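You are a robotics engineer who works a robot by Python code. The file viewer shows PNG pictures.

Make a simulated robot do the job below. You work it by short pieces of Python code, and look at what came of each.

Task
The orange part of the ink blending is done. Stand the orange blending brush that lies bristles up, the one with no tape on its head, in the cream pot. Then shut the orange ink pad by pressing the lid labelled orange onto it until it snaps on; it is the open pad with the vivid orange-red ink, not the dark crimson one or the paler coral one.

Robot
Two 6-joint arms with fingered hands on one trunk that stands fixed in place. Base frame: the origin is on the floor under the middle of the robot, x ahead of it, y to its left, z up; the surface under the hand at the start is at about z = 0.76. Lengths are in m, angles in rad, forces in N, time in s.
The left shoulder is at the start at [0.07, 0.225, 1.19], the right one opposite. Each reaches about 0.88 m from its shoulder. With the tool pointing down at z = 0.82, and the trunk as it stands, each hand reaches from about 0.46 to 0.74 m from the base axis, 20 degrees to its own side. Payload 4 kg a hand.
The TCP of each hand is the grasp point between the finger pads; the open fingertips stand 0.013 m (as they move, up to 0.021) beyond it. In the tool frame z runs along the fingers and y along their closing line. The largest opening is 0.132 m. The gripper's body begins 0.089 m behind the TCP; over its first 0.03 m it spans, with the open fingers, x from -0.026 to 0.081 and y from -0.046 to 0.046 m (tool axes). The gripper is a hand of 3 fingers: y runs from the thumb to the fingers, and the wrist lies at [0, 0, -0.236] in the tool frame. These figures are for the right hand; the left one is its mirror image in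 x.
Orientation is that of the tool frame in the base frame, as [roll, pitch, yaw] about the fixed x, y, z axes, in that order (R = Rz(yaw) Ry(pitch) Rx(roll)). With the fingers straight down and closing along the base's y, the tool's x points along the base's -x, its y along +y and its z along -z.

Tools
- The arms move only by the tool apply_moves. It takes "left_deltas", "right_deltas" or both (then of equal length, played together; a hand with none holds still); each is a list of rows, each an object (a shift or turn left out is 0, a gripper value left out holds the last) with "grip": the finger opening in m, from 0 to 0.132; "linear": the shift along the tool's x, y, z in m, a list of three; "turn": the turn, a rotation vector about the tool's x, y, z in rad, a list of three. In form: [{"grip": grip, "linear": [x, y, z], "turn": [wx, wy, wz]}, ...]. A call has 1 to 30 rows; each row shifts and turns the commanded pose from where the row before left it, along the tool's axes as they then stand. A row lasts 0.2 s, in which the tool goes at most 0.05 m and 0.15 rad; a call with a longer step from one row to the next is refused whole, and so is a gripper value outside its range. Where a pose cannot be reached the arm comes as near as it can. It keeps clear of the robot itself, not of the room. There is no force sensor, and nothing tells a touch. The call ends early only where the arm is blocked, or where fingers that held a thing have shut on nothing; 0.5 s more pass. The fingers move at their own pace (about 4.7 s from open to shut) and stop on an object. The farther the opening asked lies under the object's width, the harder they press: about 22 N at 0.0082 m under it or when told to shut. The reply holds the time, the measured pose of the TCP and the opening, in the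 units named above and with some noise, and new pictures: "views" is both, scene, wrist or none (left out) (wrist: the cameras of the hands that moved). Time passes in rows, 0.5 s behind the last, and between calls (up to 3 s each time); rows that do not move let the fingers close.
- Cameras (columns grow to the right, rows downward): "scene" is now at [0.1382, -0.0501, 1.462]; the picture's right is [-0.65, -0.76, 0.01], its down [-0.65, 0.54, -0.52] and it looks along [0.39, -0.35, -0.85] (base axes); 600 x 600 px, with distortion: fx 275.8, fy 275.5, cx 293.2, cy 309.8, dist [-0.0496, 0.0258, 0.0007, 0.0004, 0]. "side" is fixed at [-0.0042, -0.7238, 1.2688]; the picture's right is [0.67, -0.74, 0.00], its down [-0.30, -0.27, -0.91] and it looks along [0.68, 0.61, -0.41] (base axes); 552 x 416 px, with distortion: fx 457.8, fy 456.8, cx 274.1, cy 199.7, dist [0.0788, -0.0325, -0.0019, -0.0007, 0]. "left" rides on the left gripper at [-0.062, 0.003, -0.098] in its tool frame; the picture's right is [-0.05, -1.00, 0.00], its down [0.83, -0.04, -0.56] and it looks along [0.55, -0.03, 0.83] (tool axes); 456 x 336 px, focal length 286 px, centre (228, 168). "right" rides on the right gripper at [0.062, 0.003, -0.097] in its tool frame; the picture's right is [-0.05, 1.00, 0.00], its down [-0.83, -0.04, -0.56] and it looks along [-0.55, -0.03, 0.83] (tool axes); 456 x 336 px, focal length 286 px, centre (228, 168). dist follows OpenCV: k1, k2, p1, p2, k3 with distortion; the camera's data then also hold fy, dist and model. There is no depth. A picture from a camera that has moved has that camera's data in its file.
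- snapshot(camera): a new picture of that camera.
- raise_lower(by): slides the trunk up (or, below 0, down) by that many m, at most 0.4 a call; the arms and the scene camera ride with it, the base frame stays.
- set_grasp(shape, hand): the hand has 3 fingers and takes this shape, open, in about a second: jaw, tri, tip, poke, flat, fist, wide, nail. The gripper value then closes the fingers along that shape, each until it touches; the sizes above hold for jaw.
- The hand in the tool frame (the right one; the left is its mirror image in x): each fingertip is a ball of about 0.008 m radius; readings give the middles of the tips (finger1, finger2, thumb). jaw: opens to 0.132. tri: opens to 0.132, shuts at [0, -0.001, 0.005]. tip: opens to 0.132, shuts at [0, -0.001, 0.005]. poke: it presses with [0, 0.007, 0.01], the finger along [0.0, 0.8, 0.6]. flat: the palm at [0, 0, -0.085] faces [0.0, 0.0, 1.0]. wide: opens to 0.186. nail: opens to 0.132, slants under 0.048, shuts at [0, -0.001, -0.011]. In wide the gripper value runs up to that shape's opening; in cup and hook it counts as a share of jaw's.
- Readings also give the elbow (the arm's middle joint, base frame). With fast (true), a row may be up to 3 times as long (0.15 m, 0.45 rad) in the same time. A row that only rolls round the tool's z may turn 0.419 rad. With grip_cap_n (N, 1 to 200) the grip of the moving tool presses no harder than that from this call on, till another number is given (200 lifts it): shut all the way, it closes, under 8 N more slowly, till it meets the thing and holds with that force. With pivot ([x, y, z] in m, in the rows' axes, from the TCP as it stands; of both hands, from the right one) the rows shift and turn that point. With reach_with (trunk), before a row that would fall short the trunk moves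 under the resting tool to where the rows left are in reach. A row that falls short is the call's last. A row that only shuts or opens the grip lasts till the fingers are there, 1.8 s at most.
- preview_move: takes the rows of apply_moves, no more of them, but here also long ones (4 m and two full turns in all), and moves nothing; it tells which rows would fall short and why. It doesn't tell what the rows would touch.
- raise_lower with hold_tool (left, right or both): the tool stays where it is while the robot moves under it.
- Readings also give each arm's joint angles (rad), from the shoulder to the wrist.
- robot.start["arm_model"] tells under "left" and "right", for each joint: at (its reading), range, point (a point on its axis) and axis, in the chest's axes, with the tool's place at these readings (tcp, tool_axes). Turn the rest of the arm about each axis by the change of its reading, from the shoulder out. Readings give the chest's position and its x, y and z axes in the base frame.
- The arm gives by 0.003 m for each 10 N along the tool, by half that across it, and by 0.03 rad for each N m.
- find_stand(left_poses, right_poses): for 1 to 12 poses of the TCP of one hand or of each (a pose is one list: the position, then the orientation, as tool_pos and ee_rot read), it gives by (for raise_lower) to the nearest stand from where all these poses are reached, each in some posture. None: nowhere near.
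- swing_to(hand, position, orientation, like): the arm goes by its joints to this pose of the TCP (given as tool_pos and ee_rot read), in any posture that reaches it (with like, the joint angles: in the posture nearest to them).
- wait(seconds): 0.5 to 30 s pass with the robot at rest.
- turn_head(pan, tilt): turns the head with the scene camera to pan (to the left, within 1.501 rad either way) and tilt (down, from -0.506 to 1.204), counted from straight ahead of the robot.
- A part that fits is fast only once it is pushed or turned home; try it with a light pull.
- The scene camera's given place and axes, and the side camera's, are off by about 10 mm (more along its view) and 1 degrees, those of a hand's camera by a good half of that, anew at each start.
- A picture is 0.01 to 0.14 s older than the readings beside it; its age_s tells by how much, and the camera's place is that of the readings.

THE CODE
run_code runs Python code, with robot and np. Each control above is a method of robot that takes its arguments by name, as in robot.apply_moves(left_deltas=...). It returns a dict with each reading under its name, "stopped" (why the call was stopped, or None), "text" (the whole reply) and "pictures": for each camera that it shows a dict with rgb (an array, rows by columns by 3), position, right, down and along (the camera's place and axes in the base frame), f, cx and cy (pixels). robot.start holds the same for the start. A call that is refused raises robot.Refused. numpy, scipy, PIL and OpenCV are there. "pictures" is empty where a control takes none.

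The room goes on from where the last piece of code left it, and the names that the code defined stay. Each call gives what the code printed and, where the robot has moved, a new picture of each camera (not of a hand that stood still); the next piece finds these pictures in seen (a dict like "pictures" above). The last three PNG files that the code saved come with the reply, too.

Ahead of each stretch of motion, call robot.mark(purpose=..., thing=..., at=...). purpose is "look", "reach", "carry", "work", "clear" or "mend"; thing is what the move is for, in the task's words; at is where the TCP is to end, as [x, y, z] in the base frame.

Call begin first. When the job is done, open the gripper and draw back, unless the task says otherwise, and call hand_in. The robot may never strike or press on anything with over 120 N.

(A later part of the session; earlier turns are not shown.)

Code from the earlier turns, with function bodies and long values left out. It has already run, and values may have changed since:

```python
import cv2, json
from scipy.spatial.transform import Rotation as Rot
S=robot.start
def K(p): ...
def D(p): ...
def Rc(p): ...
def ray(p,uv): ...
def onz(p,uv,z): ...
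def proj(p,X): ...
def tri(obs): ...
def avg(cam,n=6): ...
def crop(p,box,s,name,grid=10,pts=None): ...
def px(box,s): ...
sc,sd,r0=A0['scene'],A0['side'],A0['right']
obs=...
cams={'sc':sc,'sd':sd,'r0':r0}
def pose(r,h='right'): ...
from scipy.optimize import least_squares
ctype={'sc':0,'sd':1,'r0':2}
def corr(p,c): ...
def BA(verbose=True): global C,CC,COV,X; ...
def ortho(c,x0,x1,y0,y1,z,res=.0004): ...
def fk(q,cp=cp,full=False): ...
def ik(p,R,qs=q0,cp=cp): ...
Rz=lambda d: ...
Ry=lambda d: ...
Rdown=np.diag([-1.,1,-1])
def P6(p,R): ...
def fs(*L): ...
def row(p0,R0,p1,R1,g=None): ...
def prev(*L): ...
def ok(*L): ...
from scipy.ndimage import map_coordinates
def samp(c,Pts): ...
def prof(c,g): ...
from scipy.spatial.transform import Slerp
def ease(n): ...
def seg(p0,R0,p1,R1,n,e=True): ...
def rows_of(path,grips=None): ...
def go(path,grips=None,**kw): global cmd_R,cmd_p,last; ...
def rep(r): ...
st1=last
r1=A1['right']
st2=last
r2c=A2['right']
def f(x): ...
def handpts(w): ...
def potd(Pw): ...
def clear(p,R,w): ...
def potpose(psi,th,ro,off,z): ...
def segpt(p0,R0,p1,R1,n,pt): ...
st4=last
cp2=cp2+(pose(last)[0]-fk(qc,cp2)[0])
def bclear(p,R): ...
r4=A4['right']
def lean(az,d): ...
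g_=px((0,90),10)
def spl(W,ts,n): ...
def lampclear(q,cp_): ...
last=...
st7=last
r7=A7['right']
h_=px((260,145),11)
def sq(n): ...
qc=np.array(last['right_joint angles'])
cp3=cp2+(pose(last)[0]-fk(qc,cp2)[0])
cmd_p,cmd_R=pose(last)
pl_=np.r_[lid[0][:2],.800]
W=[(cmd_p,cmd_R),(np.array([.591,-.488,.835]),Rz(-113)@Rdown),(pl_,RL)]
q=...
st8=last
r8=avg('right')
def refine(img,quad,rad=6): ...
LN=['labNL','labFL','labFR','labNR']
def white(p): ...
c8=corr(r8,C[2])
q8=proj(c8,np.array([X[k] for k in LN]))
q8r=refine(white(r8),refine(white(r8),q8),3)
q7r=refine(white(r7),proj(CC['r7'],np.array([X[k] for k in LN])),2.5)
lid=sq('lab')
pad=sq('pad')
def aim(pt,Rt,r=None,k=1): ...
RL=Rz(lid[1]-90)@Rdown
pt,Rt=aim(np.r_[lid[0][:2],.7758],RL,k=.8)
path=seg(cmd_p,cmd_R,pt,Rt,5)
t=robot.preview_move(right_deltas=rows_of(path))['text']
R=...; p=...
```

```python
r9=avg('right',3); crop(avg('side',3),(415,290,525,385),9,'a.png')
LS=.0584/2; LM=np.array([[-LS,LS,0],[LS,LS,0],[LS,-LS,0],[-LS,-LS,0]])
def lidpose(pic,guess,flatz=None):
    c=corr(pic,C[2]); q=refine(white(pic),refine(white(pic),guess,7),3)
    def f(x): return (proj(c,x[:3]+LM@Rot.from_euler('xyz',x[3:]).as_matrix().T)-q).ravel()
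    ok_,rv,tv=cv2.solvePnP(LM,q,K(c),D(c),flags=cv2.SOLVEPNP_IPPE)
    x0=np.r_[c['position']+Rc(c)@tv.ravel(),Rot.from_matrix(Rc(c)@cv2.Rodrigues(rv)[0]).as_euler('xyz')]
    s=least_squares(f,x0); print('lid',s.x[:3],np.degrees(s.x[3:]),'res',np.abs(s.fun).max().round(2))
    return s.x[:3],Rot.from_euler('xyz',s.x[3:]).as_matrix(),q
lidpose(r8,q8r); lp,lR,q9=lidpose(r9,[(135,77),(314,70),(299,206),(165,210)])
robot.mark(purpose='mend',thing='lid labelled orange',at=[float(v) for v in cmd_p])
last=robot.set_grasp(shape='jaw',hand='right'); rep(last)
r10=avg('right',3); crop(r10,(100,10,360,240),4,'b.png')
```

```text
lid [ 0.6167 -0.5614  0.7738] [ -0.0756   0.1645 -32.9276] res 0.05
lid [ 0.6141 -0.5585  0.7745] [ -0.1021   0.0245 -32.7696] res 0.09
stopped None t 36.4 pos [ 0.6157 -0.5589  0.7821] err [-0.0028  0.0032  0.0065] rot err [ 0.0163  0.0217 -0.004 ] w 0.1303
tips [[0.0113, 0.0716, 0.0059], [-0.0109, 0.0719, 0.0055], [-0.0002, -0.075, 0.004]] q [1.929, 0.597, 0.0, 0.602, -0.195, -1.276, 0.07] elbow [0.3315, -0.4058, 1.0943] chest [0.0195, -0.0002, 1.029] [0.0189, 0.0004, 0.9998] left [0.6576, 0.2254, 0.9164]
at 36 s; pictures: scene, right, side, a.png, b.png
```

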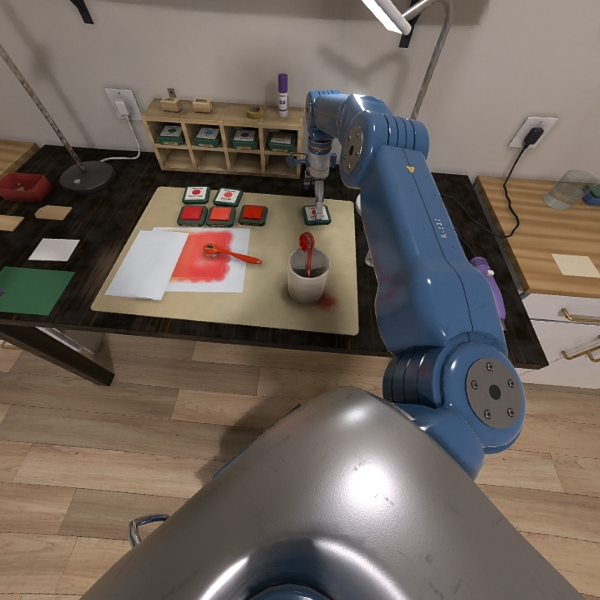

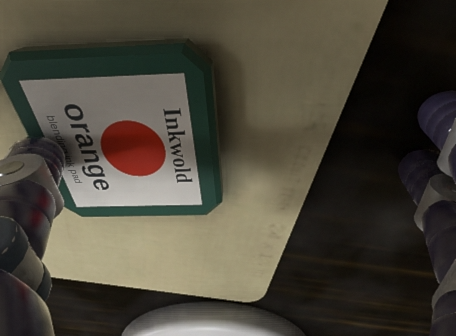

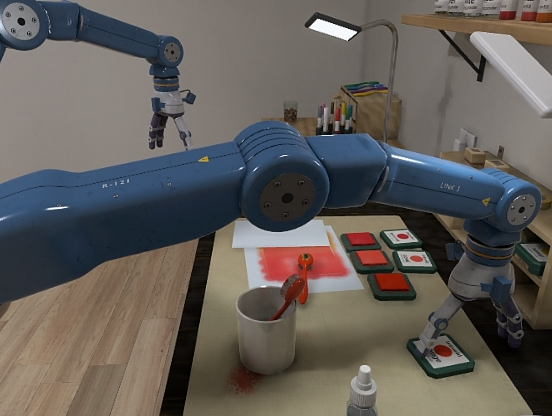

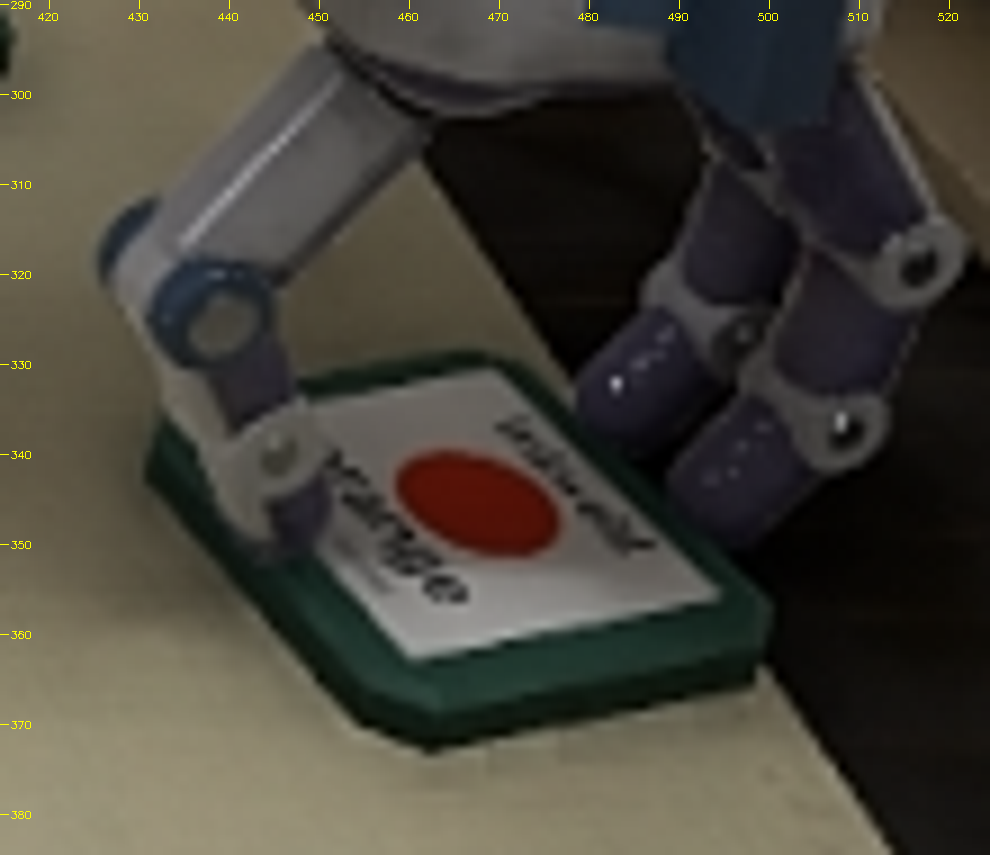

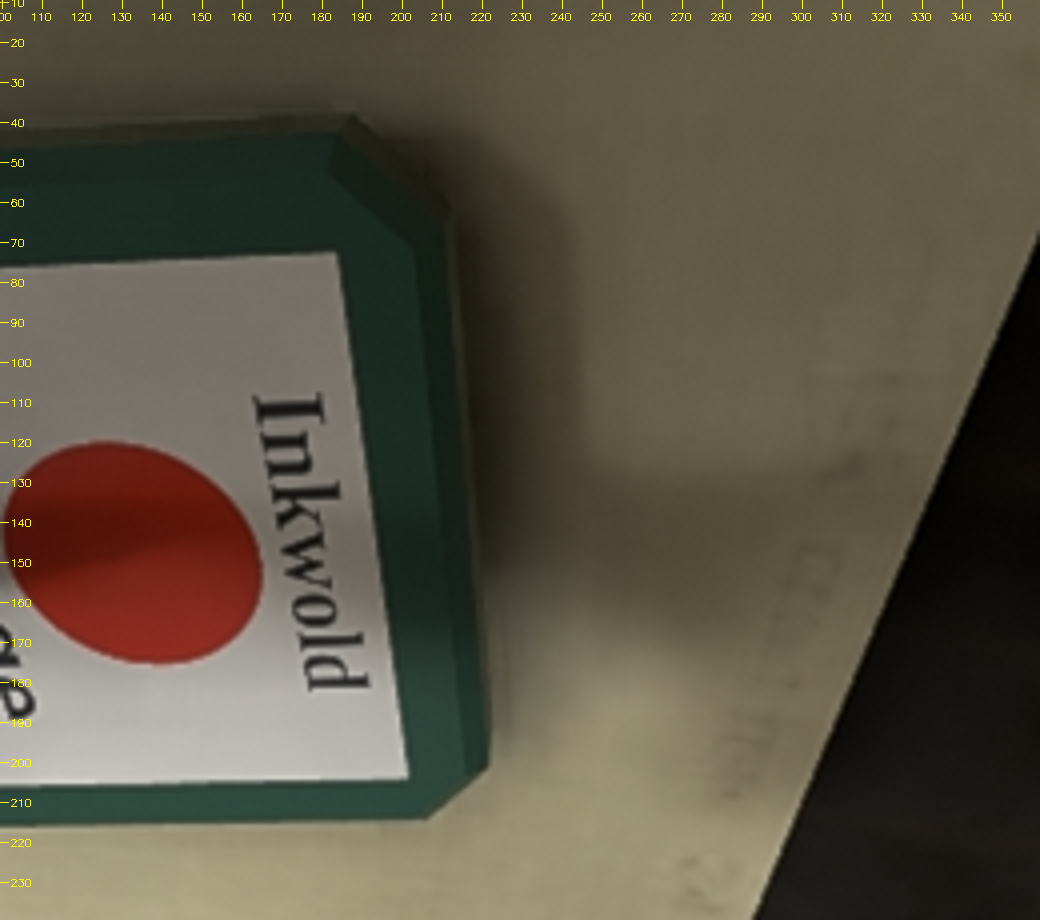

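```python
c10=corr(r10,C[2]); csd=CC['sd']
q=refine(white(r10),[(19,80),(184,72),(202,204),(75,207)],3); print(q)
Q=np.array([onz(c10,uv,.7745) for uv in [q[1],q[2]]]); v=Q[0]-Q[1]; yaw=np.degrees(np.arctan2(v[1],v[0]))-90
cen=Q.mean(0)-Rz(yaw)@[LS,0,0]; print(Q,np.linalg.norm(v),yaw,cen)
def loc(c,uv,cen,yaw,ax,val):
    o,d=ray(c,uv); o=Rz(-yaw)@(o-cen); d=Rz(-yaw)@d; return o+d*(val-o[ax])/d[ax]
j_=px((415,290),9)
for uv in [(600,718),(600,684),(600,657),(450,750),(450,711),(450,685)]: print(uv,loc(csd,j_(*uv),lp,-32.8,1,-.038),loc(csd,j_(*uv),lp,-32.8,2,0))
print(loc(csd,j_(410,660),lp,-32.8,2,0),loc(csd,j_(722,598),lp,-32.8,2,0))
for uv in [(780,172),(780,217),(780,254)]: print(uv,loc(CC['r7'],h_(*uv),lid[0],lid[1],1,.038),loc(CC['r7'],h_(*uv),lid[0],lid[1],2,0))
for uv in [(640,238),(640,292),(640,335)]: print(uv,loc(CC['r4'],g_(*uv),lid[0],lid[1],0,-.038),loc(CC['r4'],g_(*uv),lid[0],lid[1],2,0))
k_=px((100,10),4)
for uv,z in [((489,767),-.004),((466,763),0),((452,210),-.0115)]: print(loc(c10,k_(*uv),cen,yaw,2,z))
p,R=pose(last); T=p+np.array(last['right_fingertips'])@R.T; print((T-cen)@Rz(yaw))
```

```text
[[ 18.2841  80.118 ]
 [183.732   72.5187]
 [201.6952 204.296 ]
 [ 76.2108 206.4432]]
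[[ 0.6174 -0.5274  0.7745]
 [ 0.5857 -0.5765  0.7745]] 0.05846696737207922 -32.83982685490127 [ 0.5771 -0.5361  0.7745]
(600, 718) [ 0.0025 -0.038  -0.0119] [-0.0077 -0.0483 -0.    ]
(600, 684) [ 0.0011 -0.038  -0.0045] [-0.0028 -0.0419 -0.    ]
(600, 657) [-0.     -0.038   0.0013] [ 0.0011 -0.0368  0.    ]
(450, 750) [-0.025  -0.038  -0.0122] [-0.0348 -0.0485 -0.    ]
(450, 711) [-0.0265 -0.038  -0.0038] [-0.0296 -0.0413  0.    ]
(450, 685) [-0.0274 -0.038   0.0018] [-0.026  -0.0364  0.    ]
[-0.0288 -0.0301  0.    ] [ 0.0292 -0.03    0.    ]
(780, 172) [-0.0013  0.038  -0.0116] [-0.0084  0.0432  0.    ]
(780, 217) [-0.0043  0.038  -0.0026] [-0.0059  0.0392  0.    ]
(780, 254) [-0.0066  0.038   0.0044] [-0.0038  0.0359  0.    ]
(640, 238) [-0.038  -0.0014 -0.0112] [-0.0452  0.0031  0.    ]
(640, 292) [-0.038   0.0023 -0.0033] [-0.0402  0.0036  0.    ]
(640, 335) [-0.038   0.0051  0.0026] [-0.0362  0.004   0.    ]
[ 0.0379 -0.0311 -0.004 ]
[ 0.0358 -0.027   0.    ]
[ 0.0381  0.0295 -0.0115]
[[ 0.1163  0.0129  0.0004]
 [ 0.1166 -0.0093  0.0008]
 [-0.0303  0.0019  0.005 ]]
at 36 s; pictures: none, as the robot has not moved
```

```python
RL=Rz(yaw-90)@Rdown; RLc=Rot.from_rotvec([-.005,-.006,.001]).as_matrix()@RL
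robot.mark(purpose='mend',thing='lid labelled orange',at=[float(cen[0]),float(cen[1]),.774])
up=cmd_p+[-.001,.001,.022]; over=np.r_[cen[:2],.796]
path=seg(cmd_p,cmd_R,up,RLc,3)+seg(up,RLc,over,RLc,7)
go(path,{3:.088})
r11=avg('right',3); c11=corr(r11,C[2])
lp,lR,q11=lidpose(r11,proj(c11,cen+LM@Rz(yaw).T)); p,R=pose(last); print(R.T@(lp-p))
```

```text
stopped None t 39.0 pos [ 0.575  -0.5342  0.7966] err [-0.0021  0.0019  0.0006] rot err [ 0.0042 -0.0026 -0.0036] w 0.0862
tips [[0.0123, 0.0508, 0.0064], [-0.0116, 0.0519, 0.0049], [-0.0002, -0.0517, 0.0037]] q [2.283, 0.691, 0.0, 1.129, -0.48, -1.058, 0.257] elbow [0.2772, -0.4293, 1.1697] chest [0.0196, -0.0006, 1.029] [0.0191, -0.0001, 0.9998] left [0.6577, 0.2251, 0.9167]
lid [ 0.5748 -0.5342  0.7743] [ -0.0382  -0.0445 -32.9495] res 0.05
[-0.0002 -0.0004  0.0223]
at 39 s; pictures: scene, right, side
```

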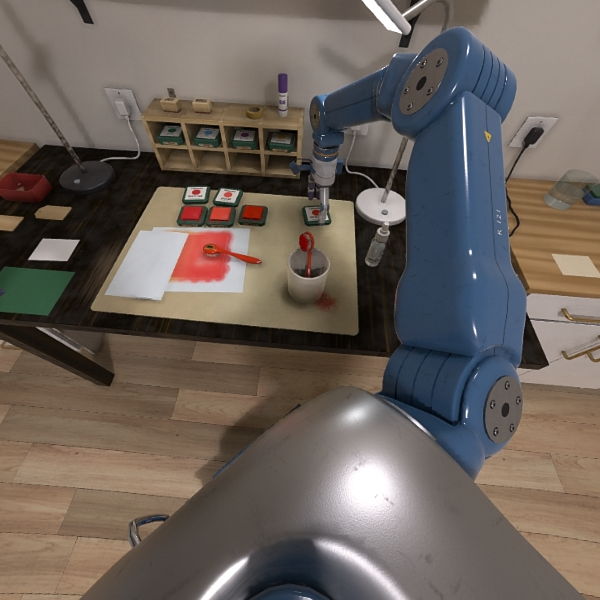

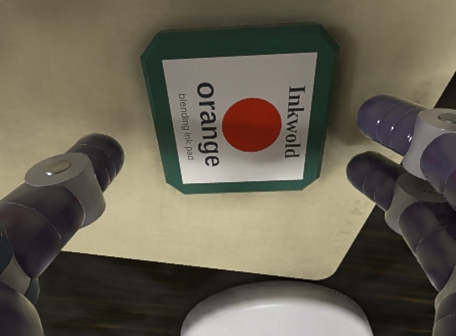

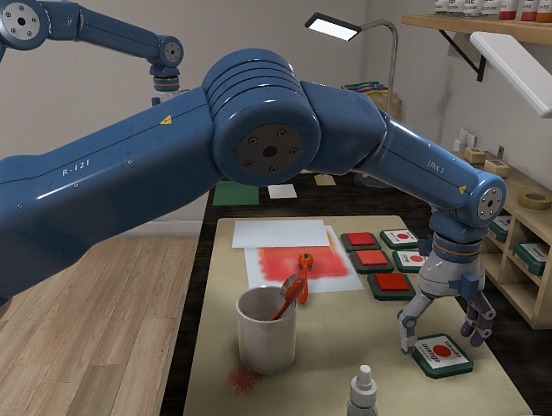

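```python
go(seg(cmd_p,cmd_R,np.r_[cmd_p[:2]+[-.0005,.0003],.7728],cmd_R,5))
p,R=pose(last); T=p+np.array(last['right_fingertips'])@R.T; print((T-lp)@lR)
r12=avg('right',3); lidpose(r12,proj(corr(r12,C[2]),lp+LM@lR.T))
crop(avg('side',3),(390,290,500,385),9,'a.png',pts=proj(csd,T))
```

```text
stopped None t 40.4 pos [ 0.5739 -0.5338  0.7773] err [-0.0027  0.002   0.0045] rot err [ 0.0042 -0.0026 -0.0016] w 0.0882
tips [[0.0126, 0.0521, 0.0053], [-0.0116, 0.0519, 0.0049], [0.0003, -0.0532, 0.0037]] q [2.234, 0.688, 0.0, 1.122, -0.457, -1.016, 0.244] elbow [0.2849, -0.4302, 1.1574] chest [0.0181, 0.0004, 1.0294] [0.0187, 0.0003, 0.9998] left [0.6574, 0.2254, 0.9169]
[[ 0.0512  0.0126 -0.0019]
 [ 0.051  -0.0116 -0.0016]
 [-0.0541  0.0001 -0.0011]]
lid [ 0.5758 -0.5348  0.7751] [ -0.0351  -0.1125 -32.9382] res 0.04
at 40 s; pictures: scene, right, side, a.png
```

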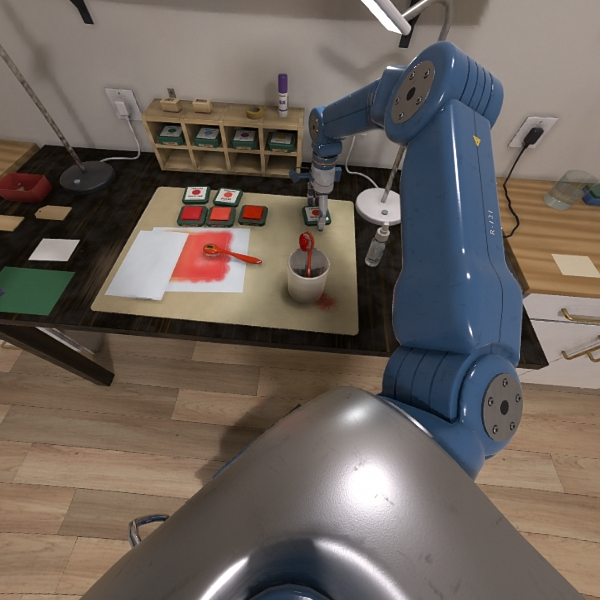

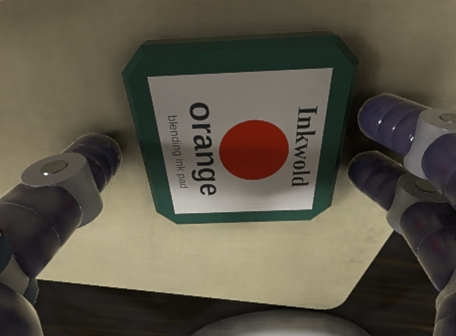

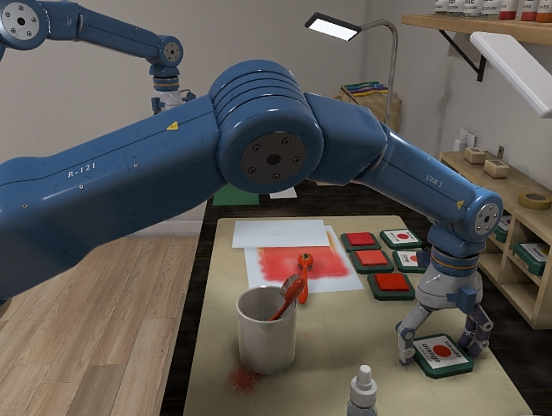

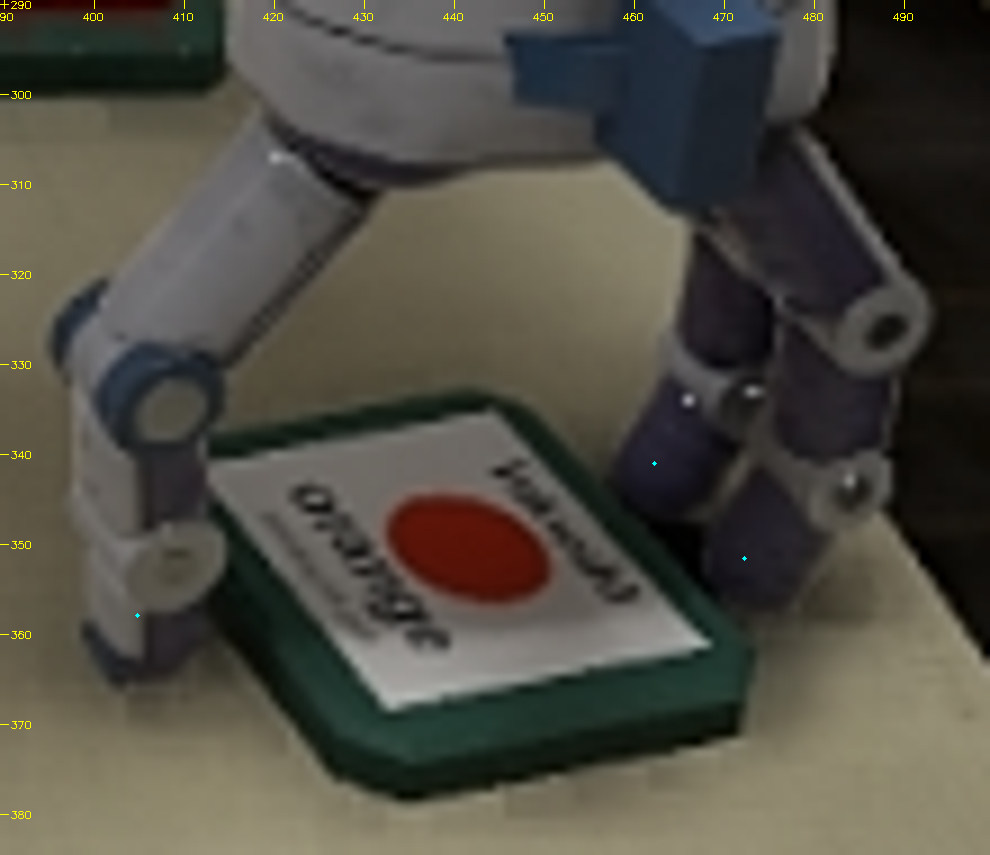

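```python
p1=np.r_[cmd_p[:2]+[.001,-.0006],.7760]
go([(p1,cmd_R),(p1,cmd_R),(p1,cmd_R)],{1:.066},grip_cap_n=5)
r13=avg('right',3); lp,lR,q13=lidpose(r13,proj(corr(r13,C[2]),lp+[0,0,.001]+LM@lR.T))
p,R=pose(last); T=p+np.array(last['right_fingertips'])@R.T; print((T-lp)@lR)
```

```text
stopped None t 42.4 pos [ 0.5746 -0.5362  0.778 ] err [-0.003   0.0002  0.002 ] rot err [ 0.0067 -0.0006 -0.0016] w 0.0721
tips [[0.0113, 0.0428, 0.0052], [-0.0119, 0.0429, 0.0047], [0.0008, -0.0463, 0.004]] q [2.234, 0.688, 0.0, 1.114, -0.456, -1.026, 0.239] elbow [0.2849, -0.4302, 1.1574] chest [0.0186, 0.0001, 1.0293] [0.0192, 0.0, 0.9998] left [0.6578, 0.2251, 0.9166]
lid [ 0.573  -0.5336  0.7744] [ -0.147   -0.0956 -33.0687] res 0.13
[[ 0.0455  0.0102 -0.0014]
 [ 0.0457 -0.013  -0.001 ]
 [-0.0435 -0.0006 -0.0005]]
at 42 s; pictures: scene, right, side
```

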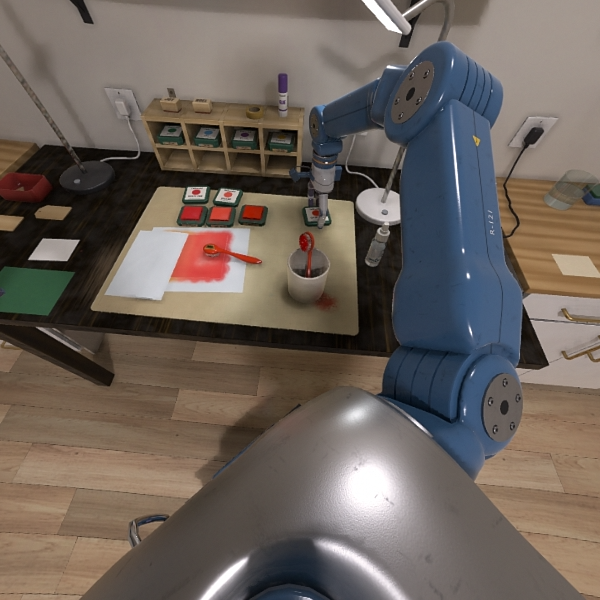

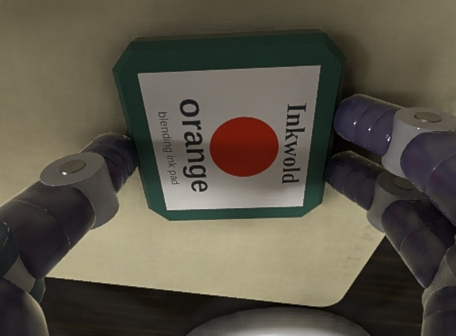

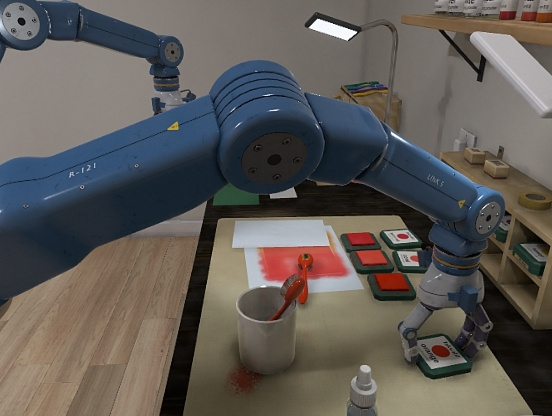

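```python
print('in tool',R.T@(lp-p))
robot.mark(purpose='carry',thing='lid labelled orange, to the orange ink pad',at=[float(pad[0][0]),float(pad[0][1]),.79])
go(seg(cmd_p,cmd_R,cmd_p+[0,0,.022],cmd_R,4))
r14=avg('right',3); lp,lR,q14=lidpose(r14,q13)
p,R=pose(last); print('in tool',R.T@(lp-p))
```

```text
in tool [ 0.0013 -0.0028  0.0036]
stopped stopped in row 4 (right hand): the held thing left the tool; the commanded pose is now the measured one t 43.6 pos [ 0.5765 -0.5348  0.8001] err [-0.0011  0.0016  0.0021] rot err [ 0.0067 -0.0006 -0.0016] w 0.064
tips [[0.0118, 0.0403, 0.0063], [-0.0119, 0.0405, 0.006], [-0.0012, -0.0416, 0.0041]] q [2.276, 0.686, 0.0, 1.11, -0.469, -1.068, 0.246] elbow [0.2803, -0.4256, 1.1698] chest [0.0186, 0.0001, 1.0293] [0.0193, 0.0, 0.9998] left [0.6579, 0.2251, 0.9166]
time: 43.6
left_tool_pos: [0.6579, 0.2251, 0.9166]
left_ee_rot: [-3.141, -0.003, 3.141]
left_gripper_width: 0.132
left_shape: jaw
left_fingertips: [[-0.0118, 0.0742, 0.0049], [0.0117, 0.074, 0.005], [-0.0006, -0.0748, 0.0035]]
left_joint angles: [2.327, 0.0, 0.0, 1.054, 0.0, -1.257, 1.573]
left_elbow: [0.3254, 0.2262, 1.2291]
right_tool_pos: [0.5765, -0.5348, 0.8001]
right_ee_rot: [3.137, -0.005, 0.997]
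right_gripper_width: 0.064
right_shape: jaw
right_fingertips: [[0.0118, 0.0403, 0.0063], [-0.0119, 0.0405, 0.006], [-0.0012, -0.0416, 0.0041]]
right_joint angles: [2.276, 0.686, 0.0, 1.11, -0.469, -1.068, 0.246]
right_elbow: [0.2803, -0.4256, 1.1698]
right joints allow a turn about the tool's z of: [2.793, -3.142]
trunk travel left (down, up): [-0.563, 0.277]
chest position: [0.0186, 0.0001, 1.0293]
chest axes: [[0.9998, 0.0, -0.0193], [0.0, 1.0, 0.0], [0.0193, 0.0, 0.9998]]
head pan, tilt: [-0.702, 1.004]
stopped in row 4 (right hand): the held thing left the tool; the commanded pose is now the measured one
lid [ 0.5735 -0.5343  0.796 ] [ -1.1924  -0.9825 -32.521 ] res 1.75
in tool [-0.0012 -0.0028  0.004 ]
at 44 s; pictures: scene, right, side
```

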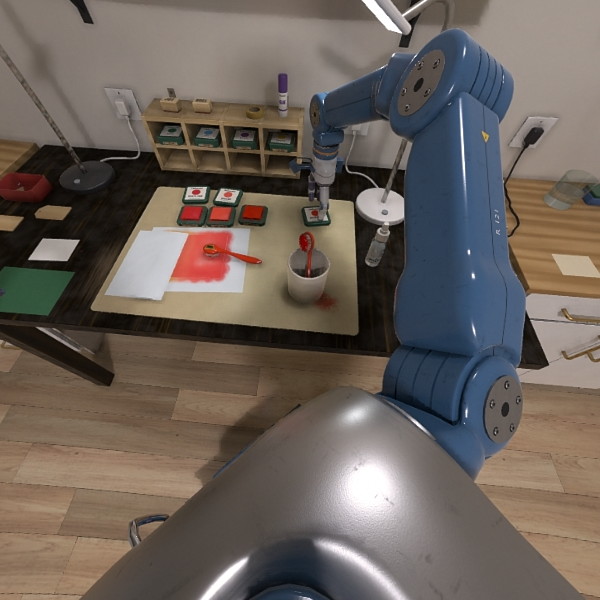

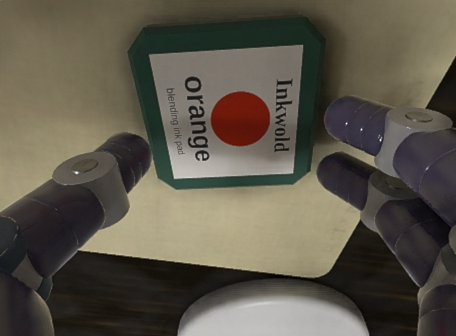

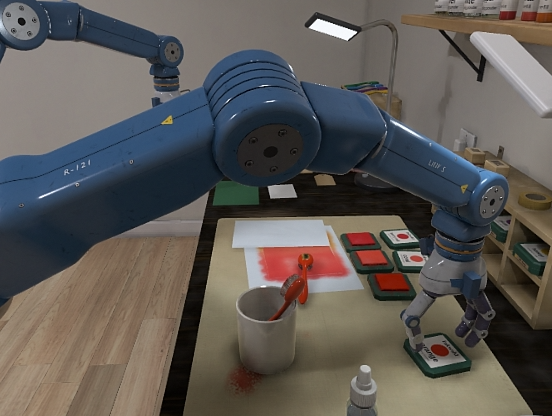

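```python
cmd_p,cmd_R=pose(last); st14=last
lp,lR,q14=lidpose(r14,[(149,54),(303,45),(291,173),(174,179)])
def bright(p,g=.6): return (255*(p['rgb']/255.)**g).astype(np.uint8)
crop(bright(r13),(70,110,180,220),9,'a.png')
crop(bright(r13),(300,80,410,215),8,'b.png')
crop(bright(avg('side',6)),(390,290,500,385),9,'c.png')
```

```text
lid [ 0.5748 -0.532   0.7738] [  0.0076   0.0551 -32.1944] res 0.01
at 44 s; pictures: a.png, b.png, c.png
```

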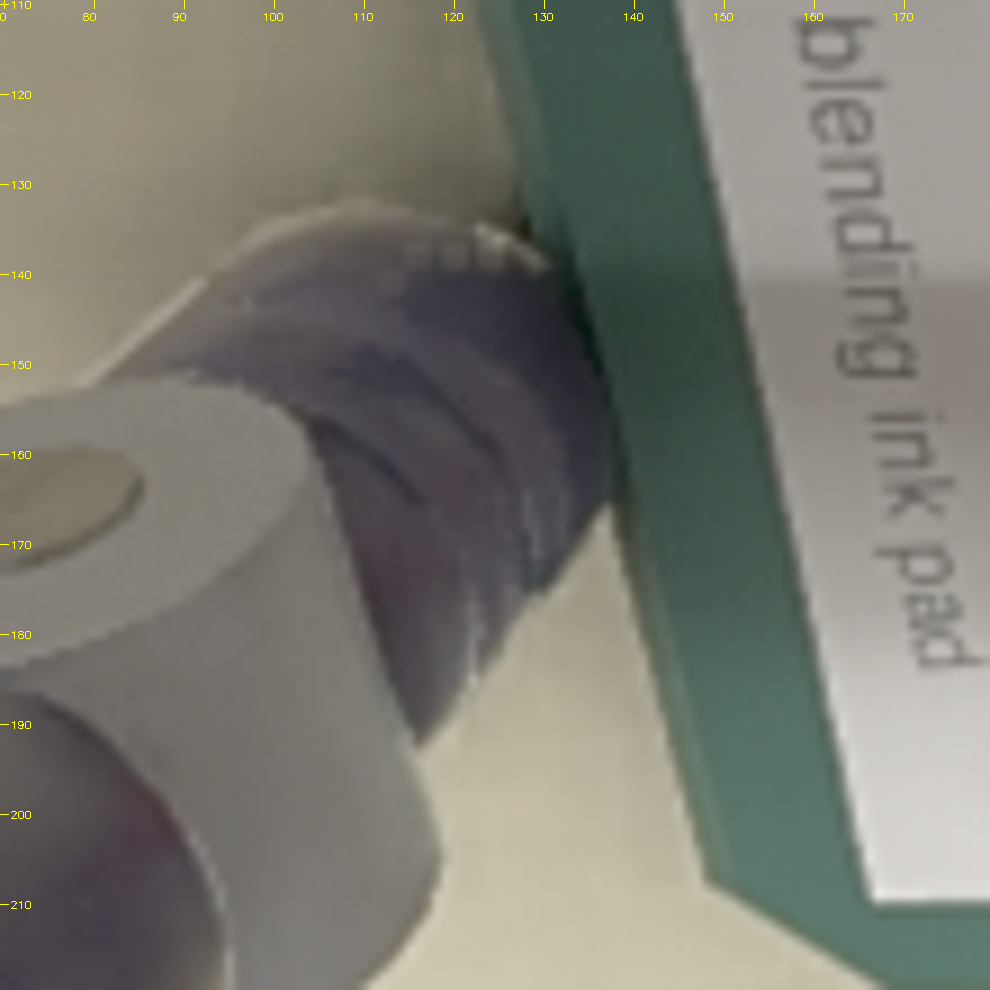

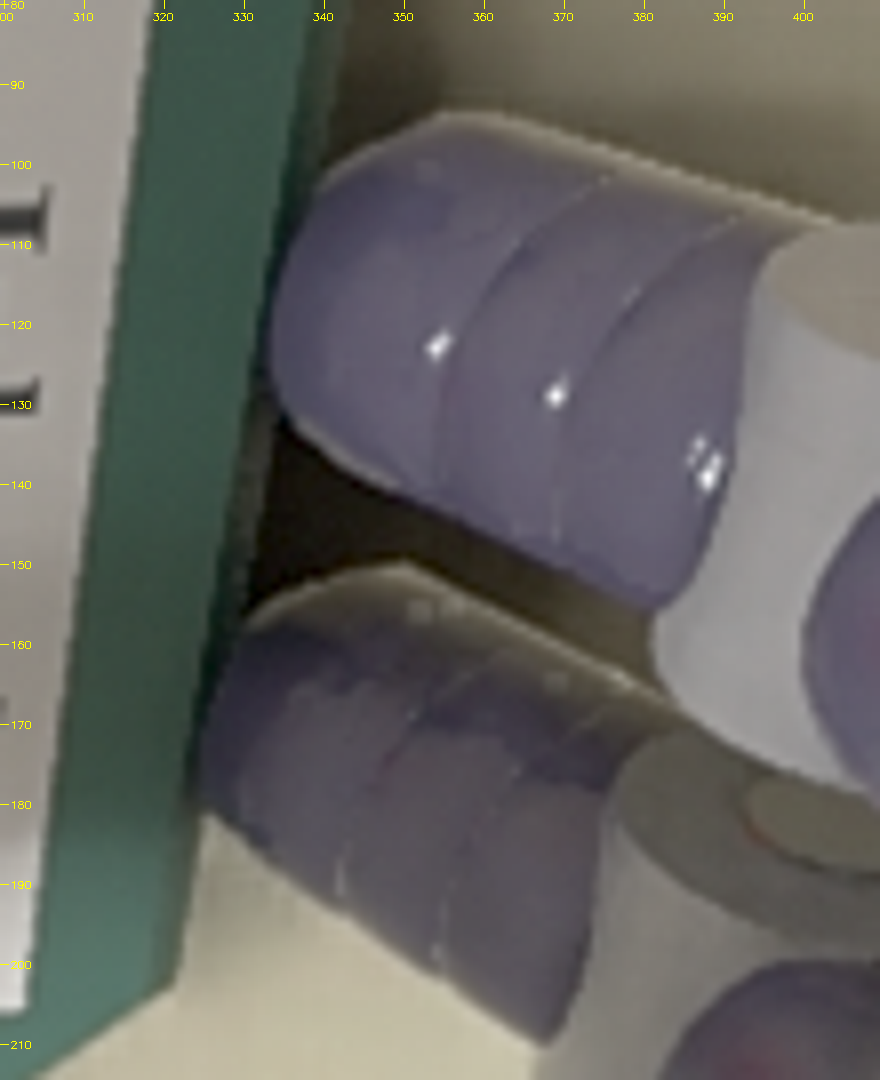

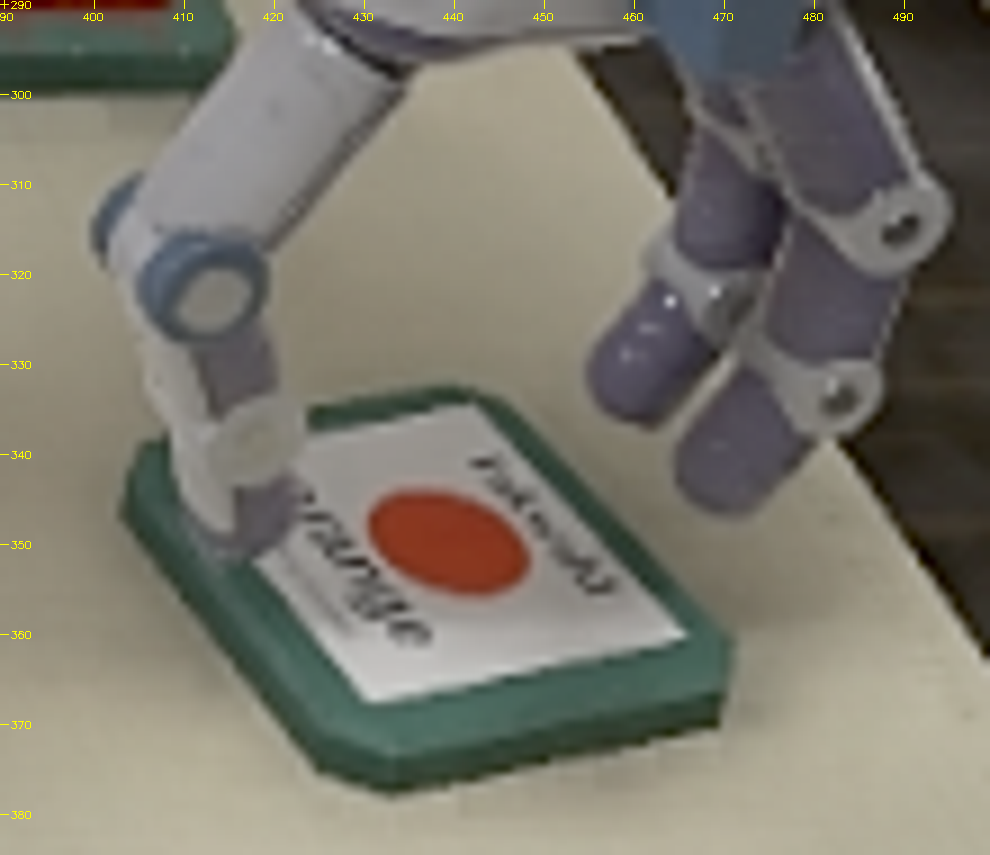

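```python
robot.mark(purpose='mend',thing='lid labelled orange',at=[float(lp[0]),float(lp[1]),.776])
yaw=-32.2; RLc=Rot.from_rotvec([-.006,-.007,.001]).as_matrix()@Rz(yaw-90)@Rdown
tg=np.r_[lp[:2]+[.002,-.0016],.7715]
mid=np.r_[tg[:2],.793]
go(seg(cmd_p,cmd_R,mid,RLc,4)+seg(mid,RLc,tg,RLc,5),{0:.086})
def look():
    global lp,lR,qq,pic
    pic=avg('right',3); lp,lR,qq=lidpose(pic,proj(corr(pic,C[2]),lp+LM@lR.T))
    p,R=pose(last); T=p+np.array(last['right_fingertips'])@R.T; print('in tool',R.T@(lp-p),'tips on lid',((T-lp)@lR).round(4).tolist())
look()
```

```text
stopped None t 45.8 pos [ 0.5757 -0.5355  0.776 ] err [-0.0011 -0.0019  0.0045] rot err [-0.0007 -0.0037 -0.0038] w 0.0854
tips [[0.0119, 0.0508, 0.0056], [-0.0123, 0.0513, 0.0055], [-0.0004, -0.0531, 0.0041]] q [2.225, 0.682, 0.0, 1.114, -0.456, -1.014, 0.236] elbow [0.2874, -0.4249, 1.1616] chest [0.0192, 0.0017, 1.0302] [0.0182, 0.0011, 0.9998] left [0.6582, 0.226, 0.9169]
lid [ 0.5751 -0.5319  0.7742] [ -0.1132   0.1159 -32.1633] res 0.13
in tool [ 0.0028 -0.0025  0.0017] tips on lid [[0.0533, 0.009, -0.0031], [0.0538, -0.0152, -0.003], [-0.0506, -0.003, -0.0031]]
at 46 s; pictures: scene, right, side
```

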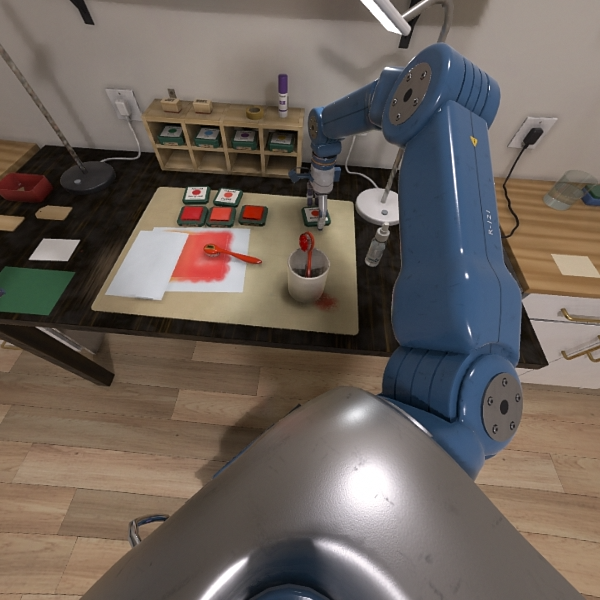

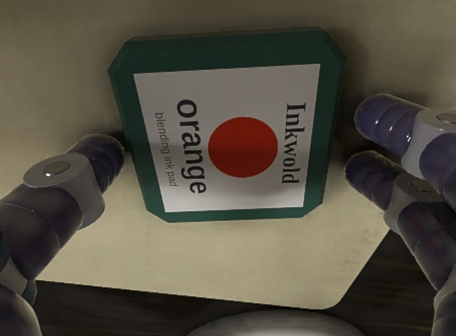

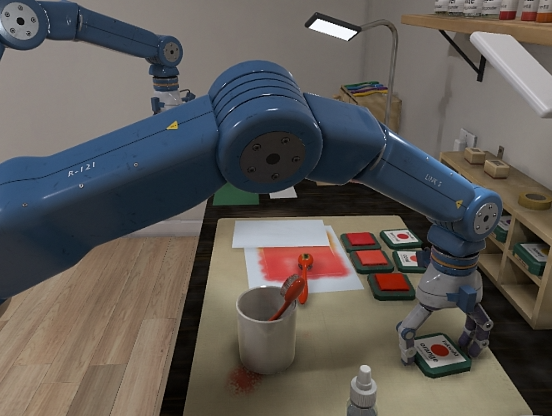

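```python
go([(cmd_p,cmd_R)],{0:.068},grip_cap_n=12)
look()
crop(bright(pic),(70,110,180,220),6,'a.png')
crop(bright(pic),(300,80,410,215),6,'b.png')
```

```text
stopped None t 47.3 pos [ 0.5754 -0.5358  0.7759] err [-0.0014 -0.0022  0.0044] rot err [-0.0007 -0.0037 -0.0058] w 0.0699
tips [[0.0122, 0.0407, 0.0045], [-0.0115, 0.0425, 0.0052], [-0.0001, -0.0457, 0.0047]] q [2.225, 0.682, 0.0, 1.114, -0.456, -1.014, 0.236] elbow [0.2861, -0.4291, 1.1555] chest [0.0192, 0.0016, 1.03] [0.0182, 0.001, 0.9998] left [0.6583, 0.2258, 0.917]
lid [ 0.5753 -0.532   0.7743] [ -0.0483  -0.0948 -32.1677] res 0.04
in tool [ 0.0032 -0.0022  0.0015] tips on lid [[0.043, 0.0088, -0.0025], [0.0447, -0.0149, -0.0032], [-0.0435, -0.003, -0.0036]]
at 47 s; pictures: scene, right, side, a.png, b.png
```

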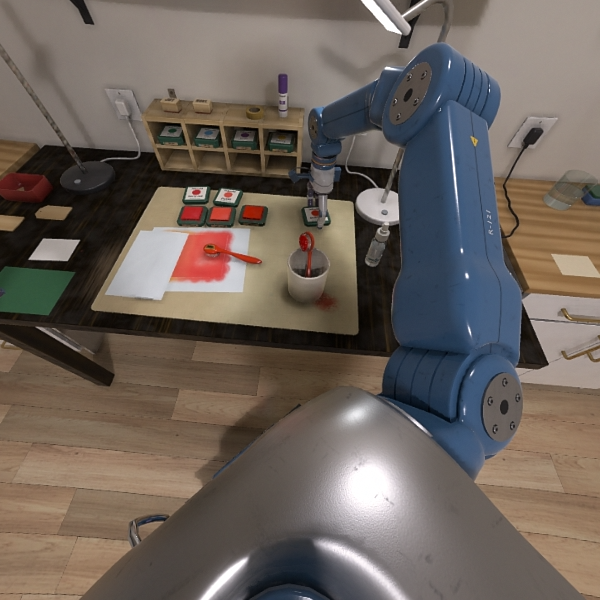

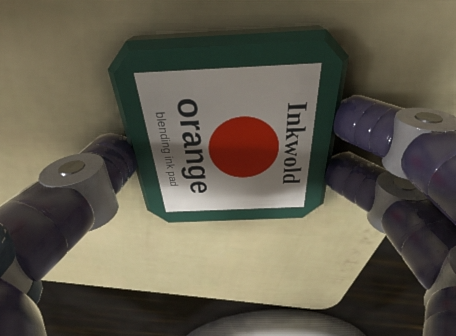

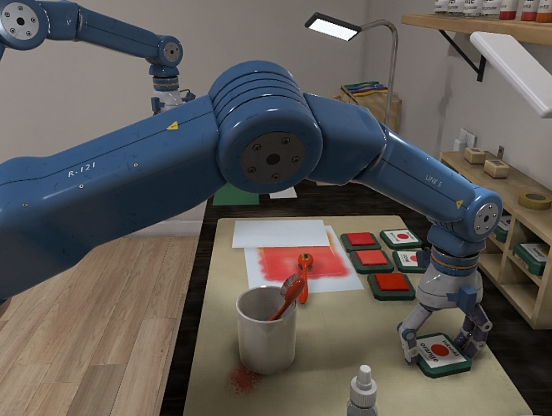

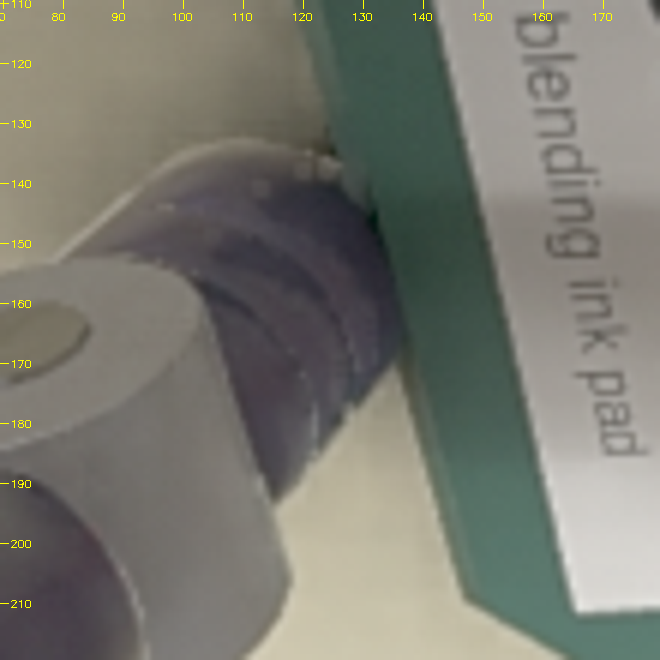

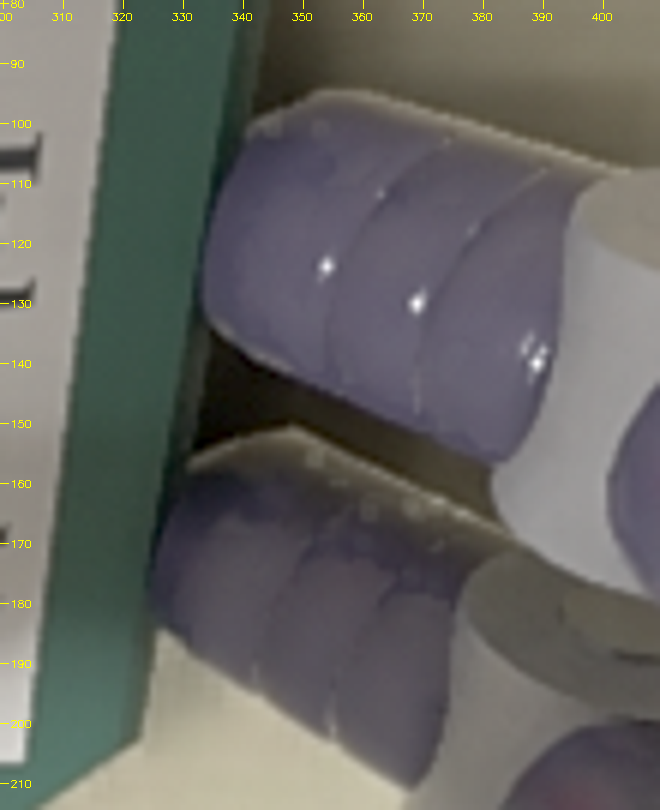

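```python
robot.mark(purpose='carry',thing='lid labelled orange, to the orange ink pad',at=[float(pad[0][0]),float(pad[0][1]),.79])
qgrip=qq.copy()
go([(cmd_p+[0,0,z],cmd_R) for z in (.002,.005,.009,.014)])
print(last['right_gripper_width'])
```

```text
stopped None t 48.6 pos [ 0.5788 -0.5344  0.7848] err [ 0.002  -0.0008 -0.0007] rot err [-0.0007 -0.0037 -0.0038] w 0.071
tips [[0.0122, 0.0407, 0.0045], [-0.0115, 0.0425, 0.0052], [-0.0001, -0.0457, 0.0047]] q [2.248, 0.682, 0.0, 1.119, -0.466, -1.03, 0.243] elbow [0.2838, -0.4248, 1.1634] chest [0.0187, -0.0001, 1.0297] [0.0192, 0.0, 0.9998] left [0.6601, 0.2249, 0.9163]
0.071
at 49 s; pictures: scene, right, side
```

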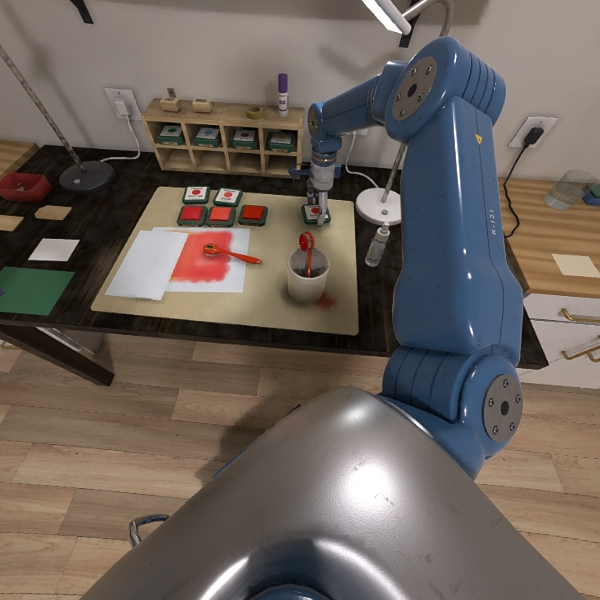

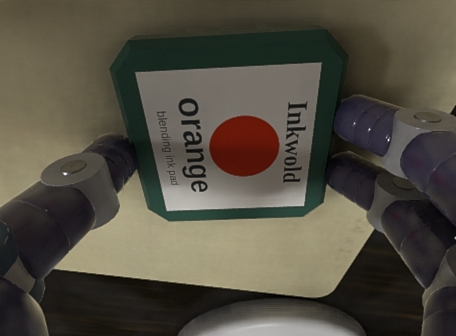

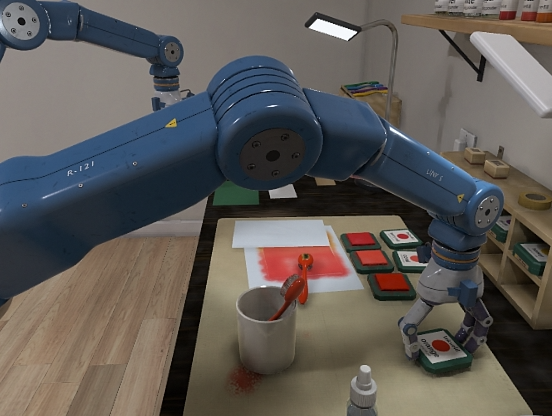

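```python
def held():
    global lp,lR,qq,pic,lt,lRt
    pic=avg('right',3); lp,lR,qq=lidpose(pic,qq); p,R=pose(last); lt=R.T@(lp-p); lRt=R.T@lR; print('in tool',lt)
held()
def tool_for(lpos,lyaw):
    R=Rz(lyaw)@lRt.T; return np.array(lpos)-R@lt,R
if lt[2]<.003:
    pt,Rt=tool_for(np.r_[pad[0][:2],.802],pad[1]); Rt=Rot.from_rotvec([0,0,.003]).as_matrix()@Rt
    m=(cmd_p+pt)/2; m[2]=.809; m1=cmd_p*.9+pt*.1; m1[2]=.797
    sl=Slerp([0,1],Rot.from_matrix([cmd_R,Rt]))
    path=spl([(cmd_p,cmd_R),(m1,sl(.1).as_matrix()),(m,sl(.55).as_matrix()),(pt,Rt)],[0,.13,.52,1],13)
    print([round(float(p[2]),3) for p,R in path])
    t=robot.preview_move(right_deltas=rows_of(path+[(pt-[0,0,.03],Rt)]))['text']; print(t)
    if t.startswith('every'):
        go(path); held()
        B={c:avg(c) for c in ['side','scene']}
        crop(bright(B['side']),(340,235,440,315),11,'a.png'); crop(bright(B['scene']),(220,175,290,240),14,'b.png')
```

```text
lid [ 0.5763 -0.5316  0.7817] [ -0.1741  -0.2814 -32.1883] res 0.05
in tool [ 0.0011 -0.0036  0.0031]
at 49 s; pictures: none, as the robot has not moved
```

```python
print(qq-qgrip, q13-qgrip)
p,R=pose(last); print(R.T@(pic['position']-p), R.T@Rc(pic))
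for st,pc in [(S,r0),(st1,r1),(st2,r2c),(st4,r4),(st7,r7),(st8,r8),(st14,r14)]:
    p,R=pose(st); print(R.T@(pc['position']-p), Rot.from_matrix(R.T@Rc(pc)).as_rotvec())
```

```text
[[ 1.3526 -0.7875]
 [ 0.0864 -0.5165]
 [ 0.3032 -0.8936]
 [ 0.7643 -1.0556]] [[ 3.7222  0.4596]
 [-0.9417  2.2836]
 [-1.1452 -0.3976]
 [ 0.908  -1.7723]]
[ 0.0612  0.0014 -0.0968] [[-0.0532 -0.8306 -0.5544]
 [ 0.9985 -0.0443 -0.0293]
 [-0.0003 -0.5552  0.8318]]
[ 0.0633  0.0038 -0.0972] [-0.4512 -0.4759  1.5714]
[ 0.0625  0.0032 -0.0984] [-0.4539 -0.4742  1.571 ]
[ 0.0631  0.0023 -0.0988] [-0.4524 -0.4767  1.5711]
[ 0.0636  0.001  -0.0975] [-0.4521 -0.4771  1.5704]
[ 0.0628  0.0022 -0.0987] [-0.4538 -0.4761  1.571 ]
[ 0.0615  0.0041 -0.0978] [-0.4528 -0.4774  1.5687]
[ 0.0607  0.0028 -0.0964] [-0.4518 -0.4758  1.5721]
at 49 s; pictures: none, as the robot has not moved
```

```python
mount=np.array([.0623,.0028,-.0976]); mountR=Rot.from_rotvec([-.4526,-.476,1.5708]).as_matrix()
def held():
    global lp,lR,qq,pic,lt,lRt
    pic=avg('right',3); p,R=pose(last)
    tp=dict(pic); tp['position']=mount; tp['right'],tp['down'],tp['along']=mountR.T
    print('in tool: ',end=''); lt,lRt,qq=lidpose(tp,qq)
    pic['position']=(pic['position']+p+R@mount)/2
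    lp,lR,qq=lidpose(pic,qq)
held()
pt,Rt=tool_for(np.r_[pad[0][:2],.802],pad[1]); Rt=Rot.from_rotvec([0,0,.002]).as_matrix()@Rt
m=(cmd_p+pt)/2; m[2]=.809; m1=cmd_p*.9+pt*.1; m1[2]=.797
sl=Slerp([0,1],Rot.from_matrix([cmd_R,Rt]))
path=spl([(cmd_p,cmd_R),(m1,sl(.1).as_matrix()),(m,sl(.55).as_matrix()),(pt,Rt)],[0,.13,.52,1],13)
print([round(float(p[2]),3) for p,R in path])
t=robot.preview_move(right_deltas=rows_of(path+[(pt-[0,0,.03],Rt)]))['text']; print(t)
if t.startswith('every'):
    go(path); held()
    B={c:avg(c) for c in ['side','scene']}
    crop(bright(B['side']),(340,235,440,315),11,'a.png'); crop(bright(B['scene']),(220,175,290,240),14,'b.png')
```

```text
in tool: lid [ 0.0021 -0.0021  0.0023] [179.818   -0.4321  89.7244] res 0.05
lid [ 0.5772 -0.5315  0.7821] [ -0.1702  -0.2876 -32.1809] res 0.04
[0.79, 0.795, 0.8, 0.804, 0.807, 0.809, 0.809, 0.809, 0.808, 0.807, 0.806, 0.805, 0.804]
every row is in reach
right fingertips at the last pose, as now bent (base frame): [[0.726, -0.419, 0.77], [0.709, -0.436, 0.769], [0.657, -0.364, 0.769]]
stopped None t 51.6 pos [ 0.6879 -0.3953  0.8041] err [-0.0007  0.0012 -0.0002] rot err [-0.0022  0.0037  0.0026] w 0.0714
tips [[0.0124, 0.0418, 0.0051], [-0.0118, 0.043, 0.0048], [-0.0001, -0.0457, 0.0047]] q [1.972, 0.295, 0.0, 0.702, -0.12, -1.23, 0.571] elbow [0.3664, -0.3195, 1.1236] chest [0.0188, -0.0002, 1.0297] [0.0193, -0.0001, 0.9998] left [0.6602, 0.2249, 0.9161]
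in tool: lid [ 0.0021 -0.0019  0.0025] [179.6784  -0.5319  89.7741] res 0.09
lid [ 0.6886 -0.3934  0.8016] [ -0.2711   0.1046 -45.9059] res 0.07
at 52 s; pictures: scene, right, side, a.png, b.png
```

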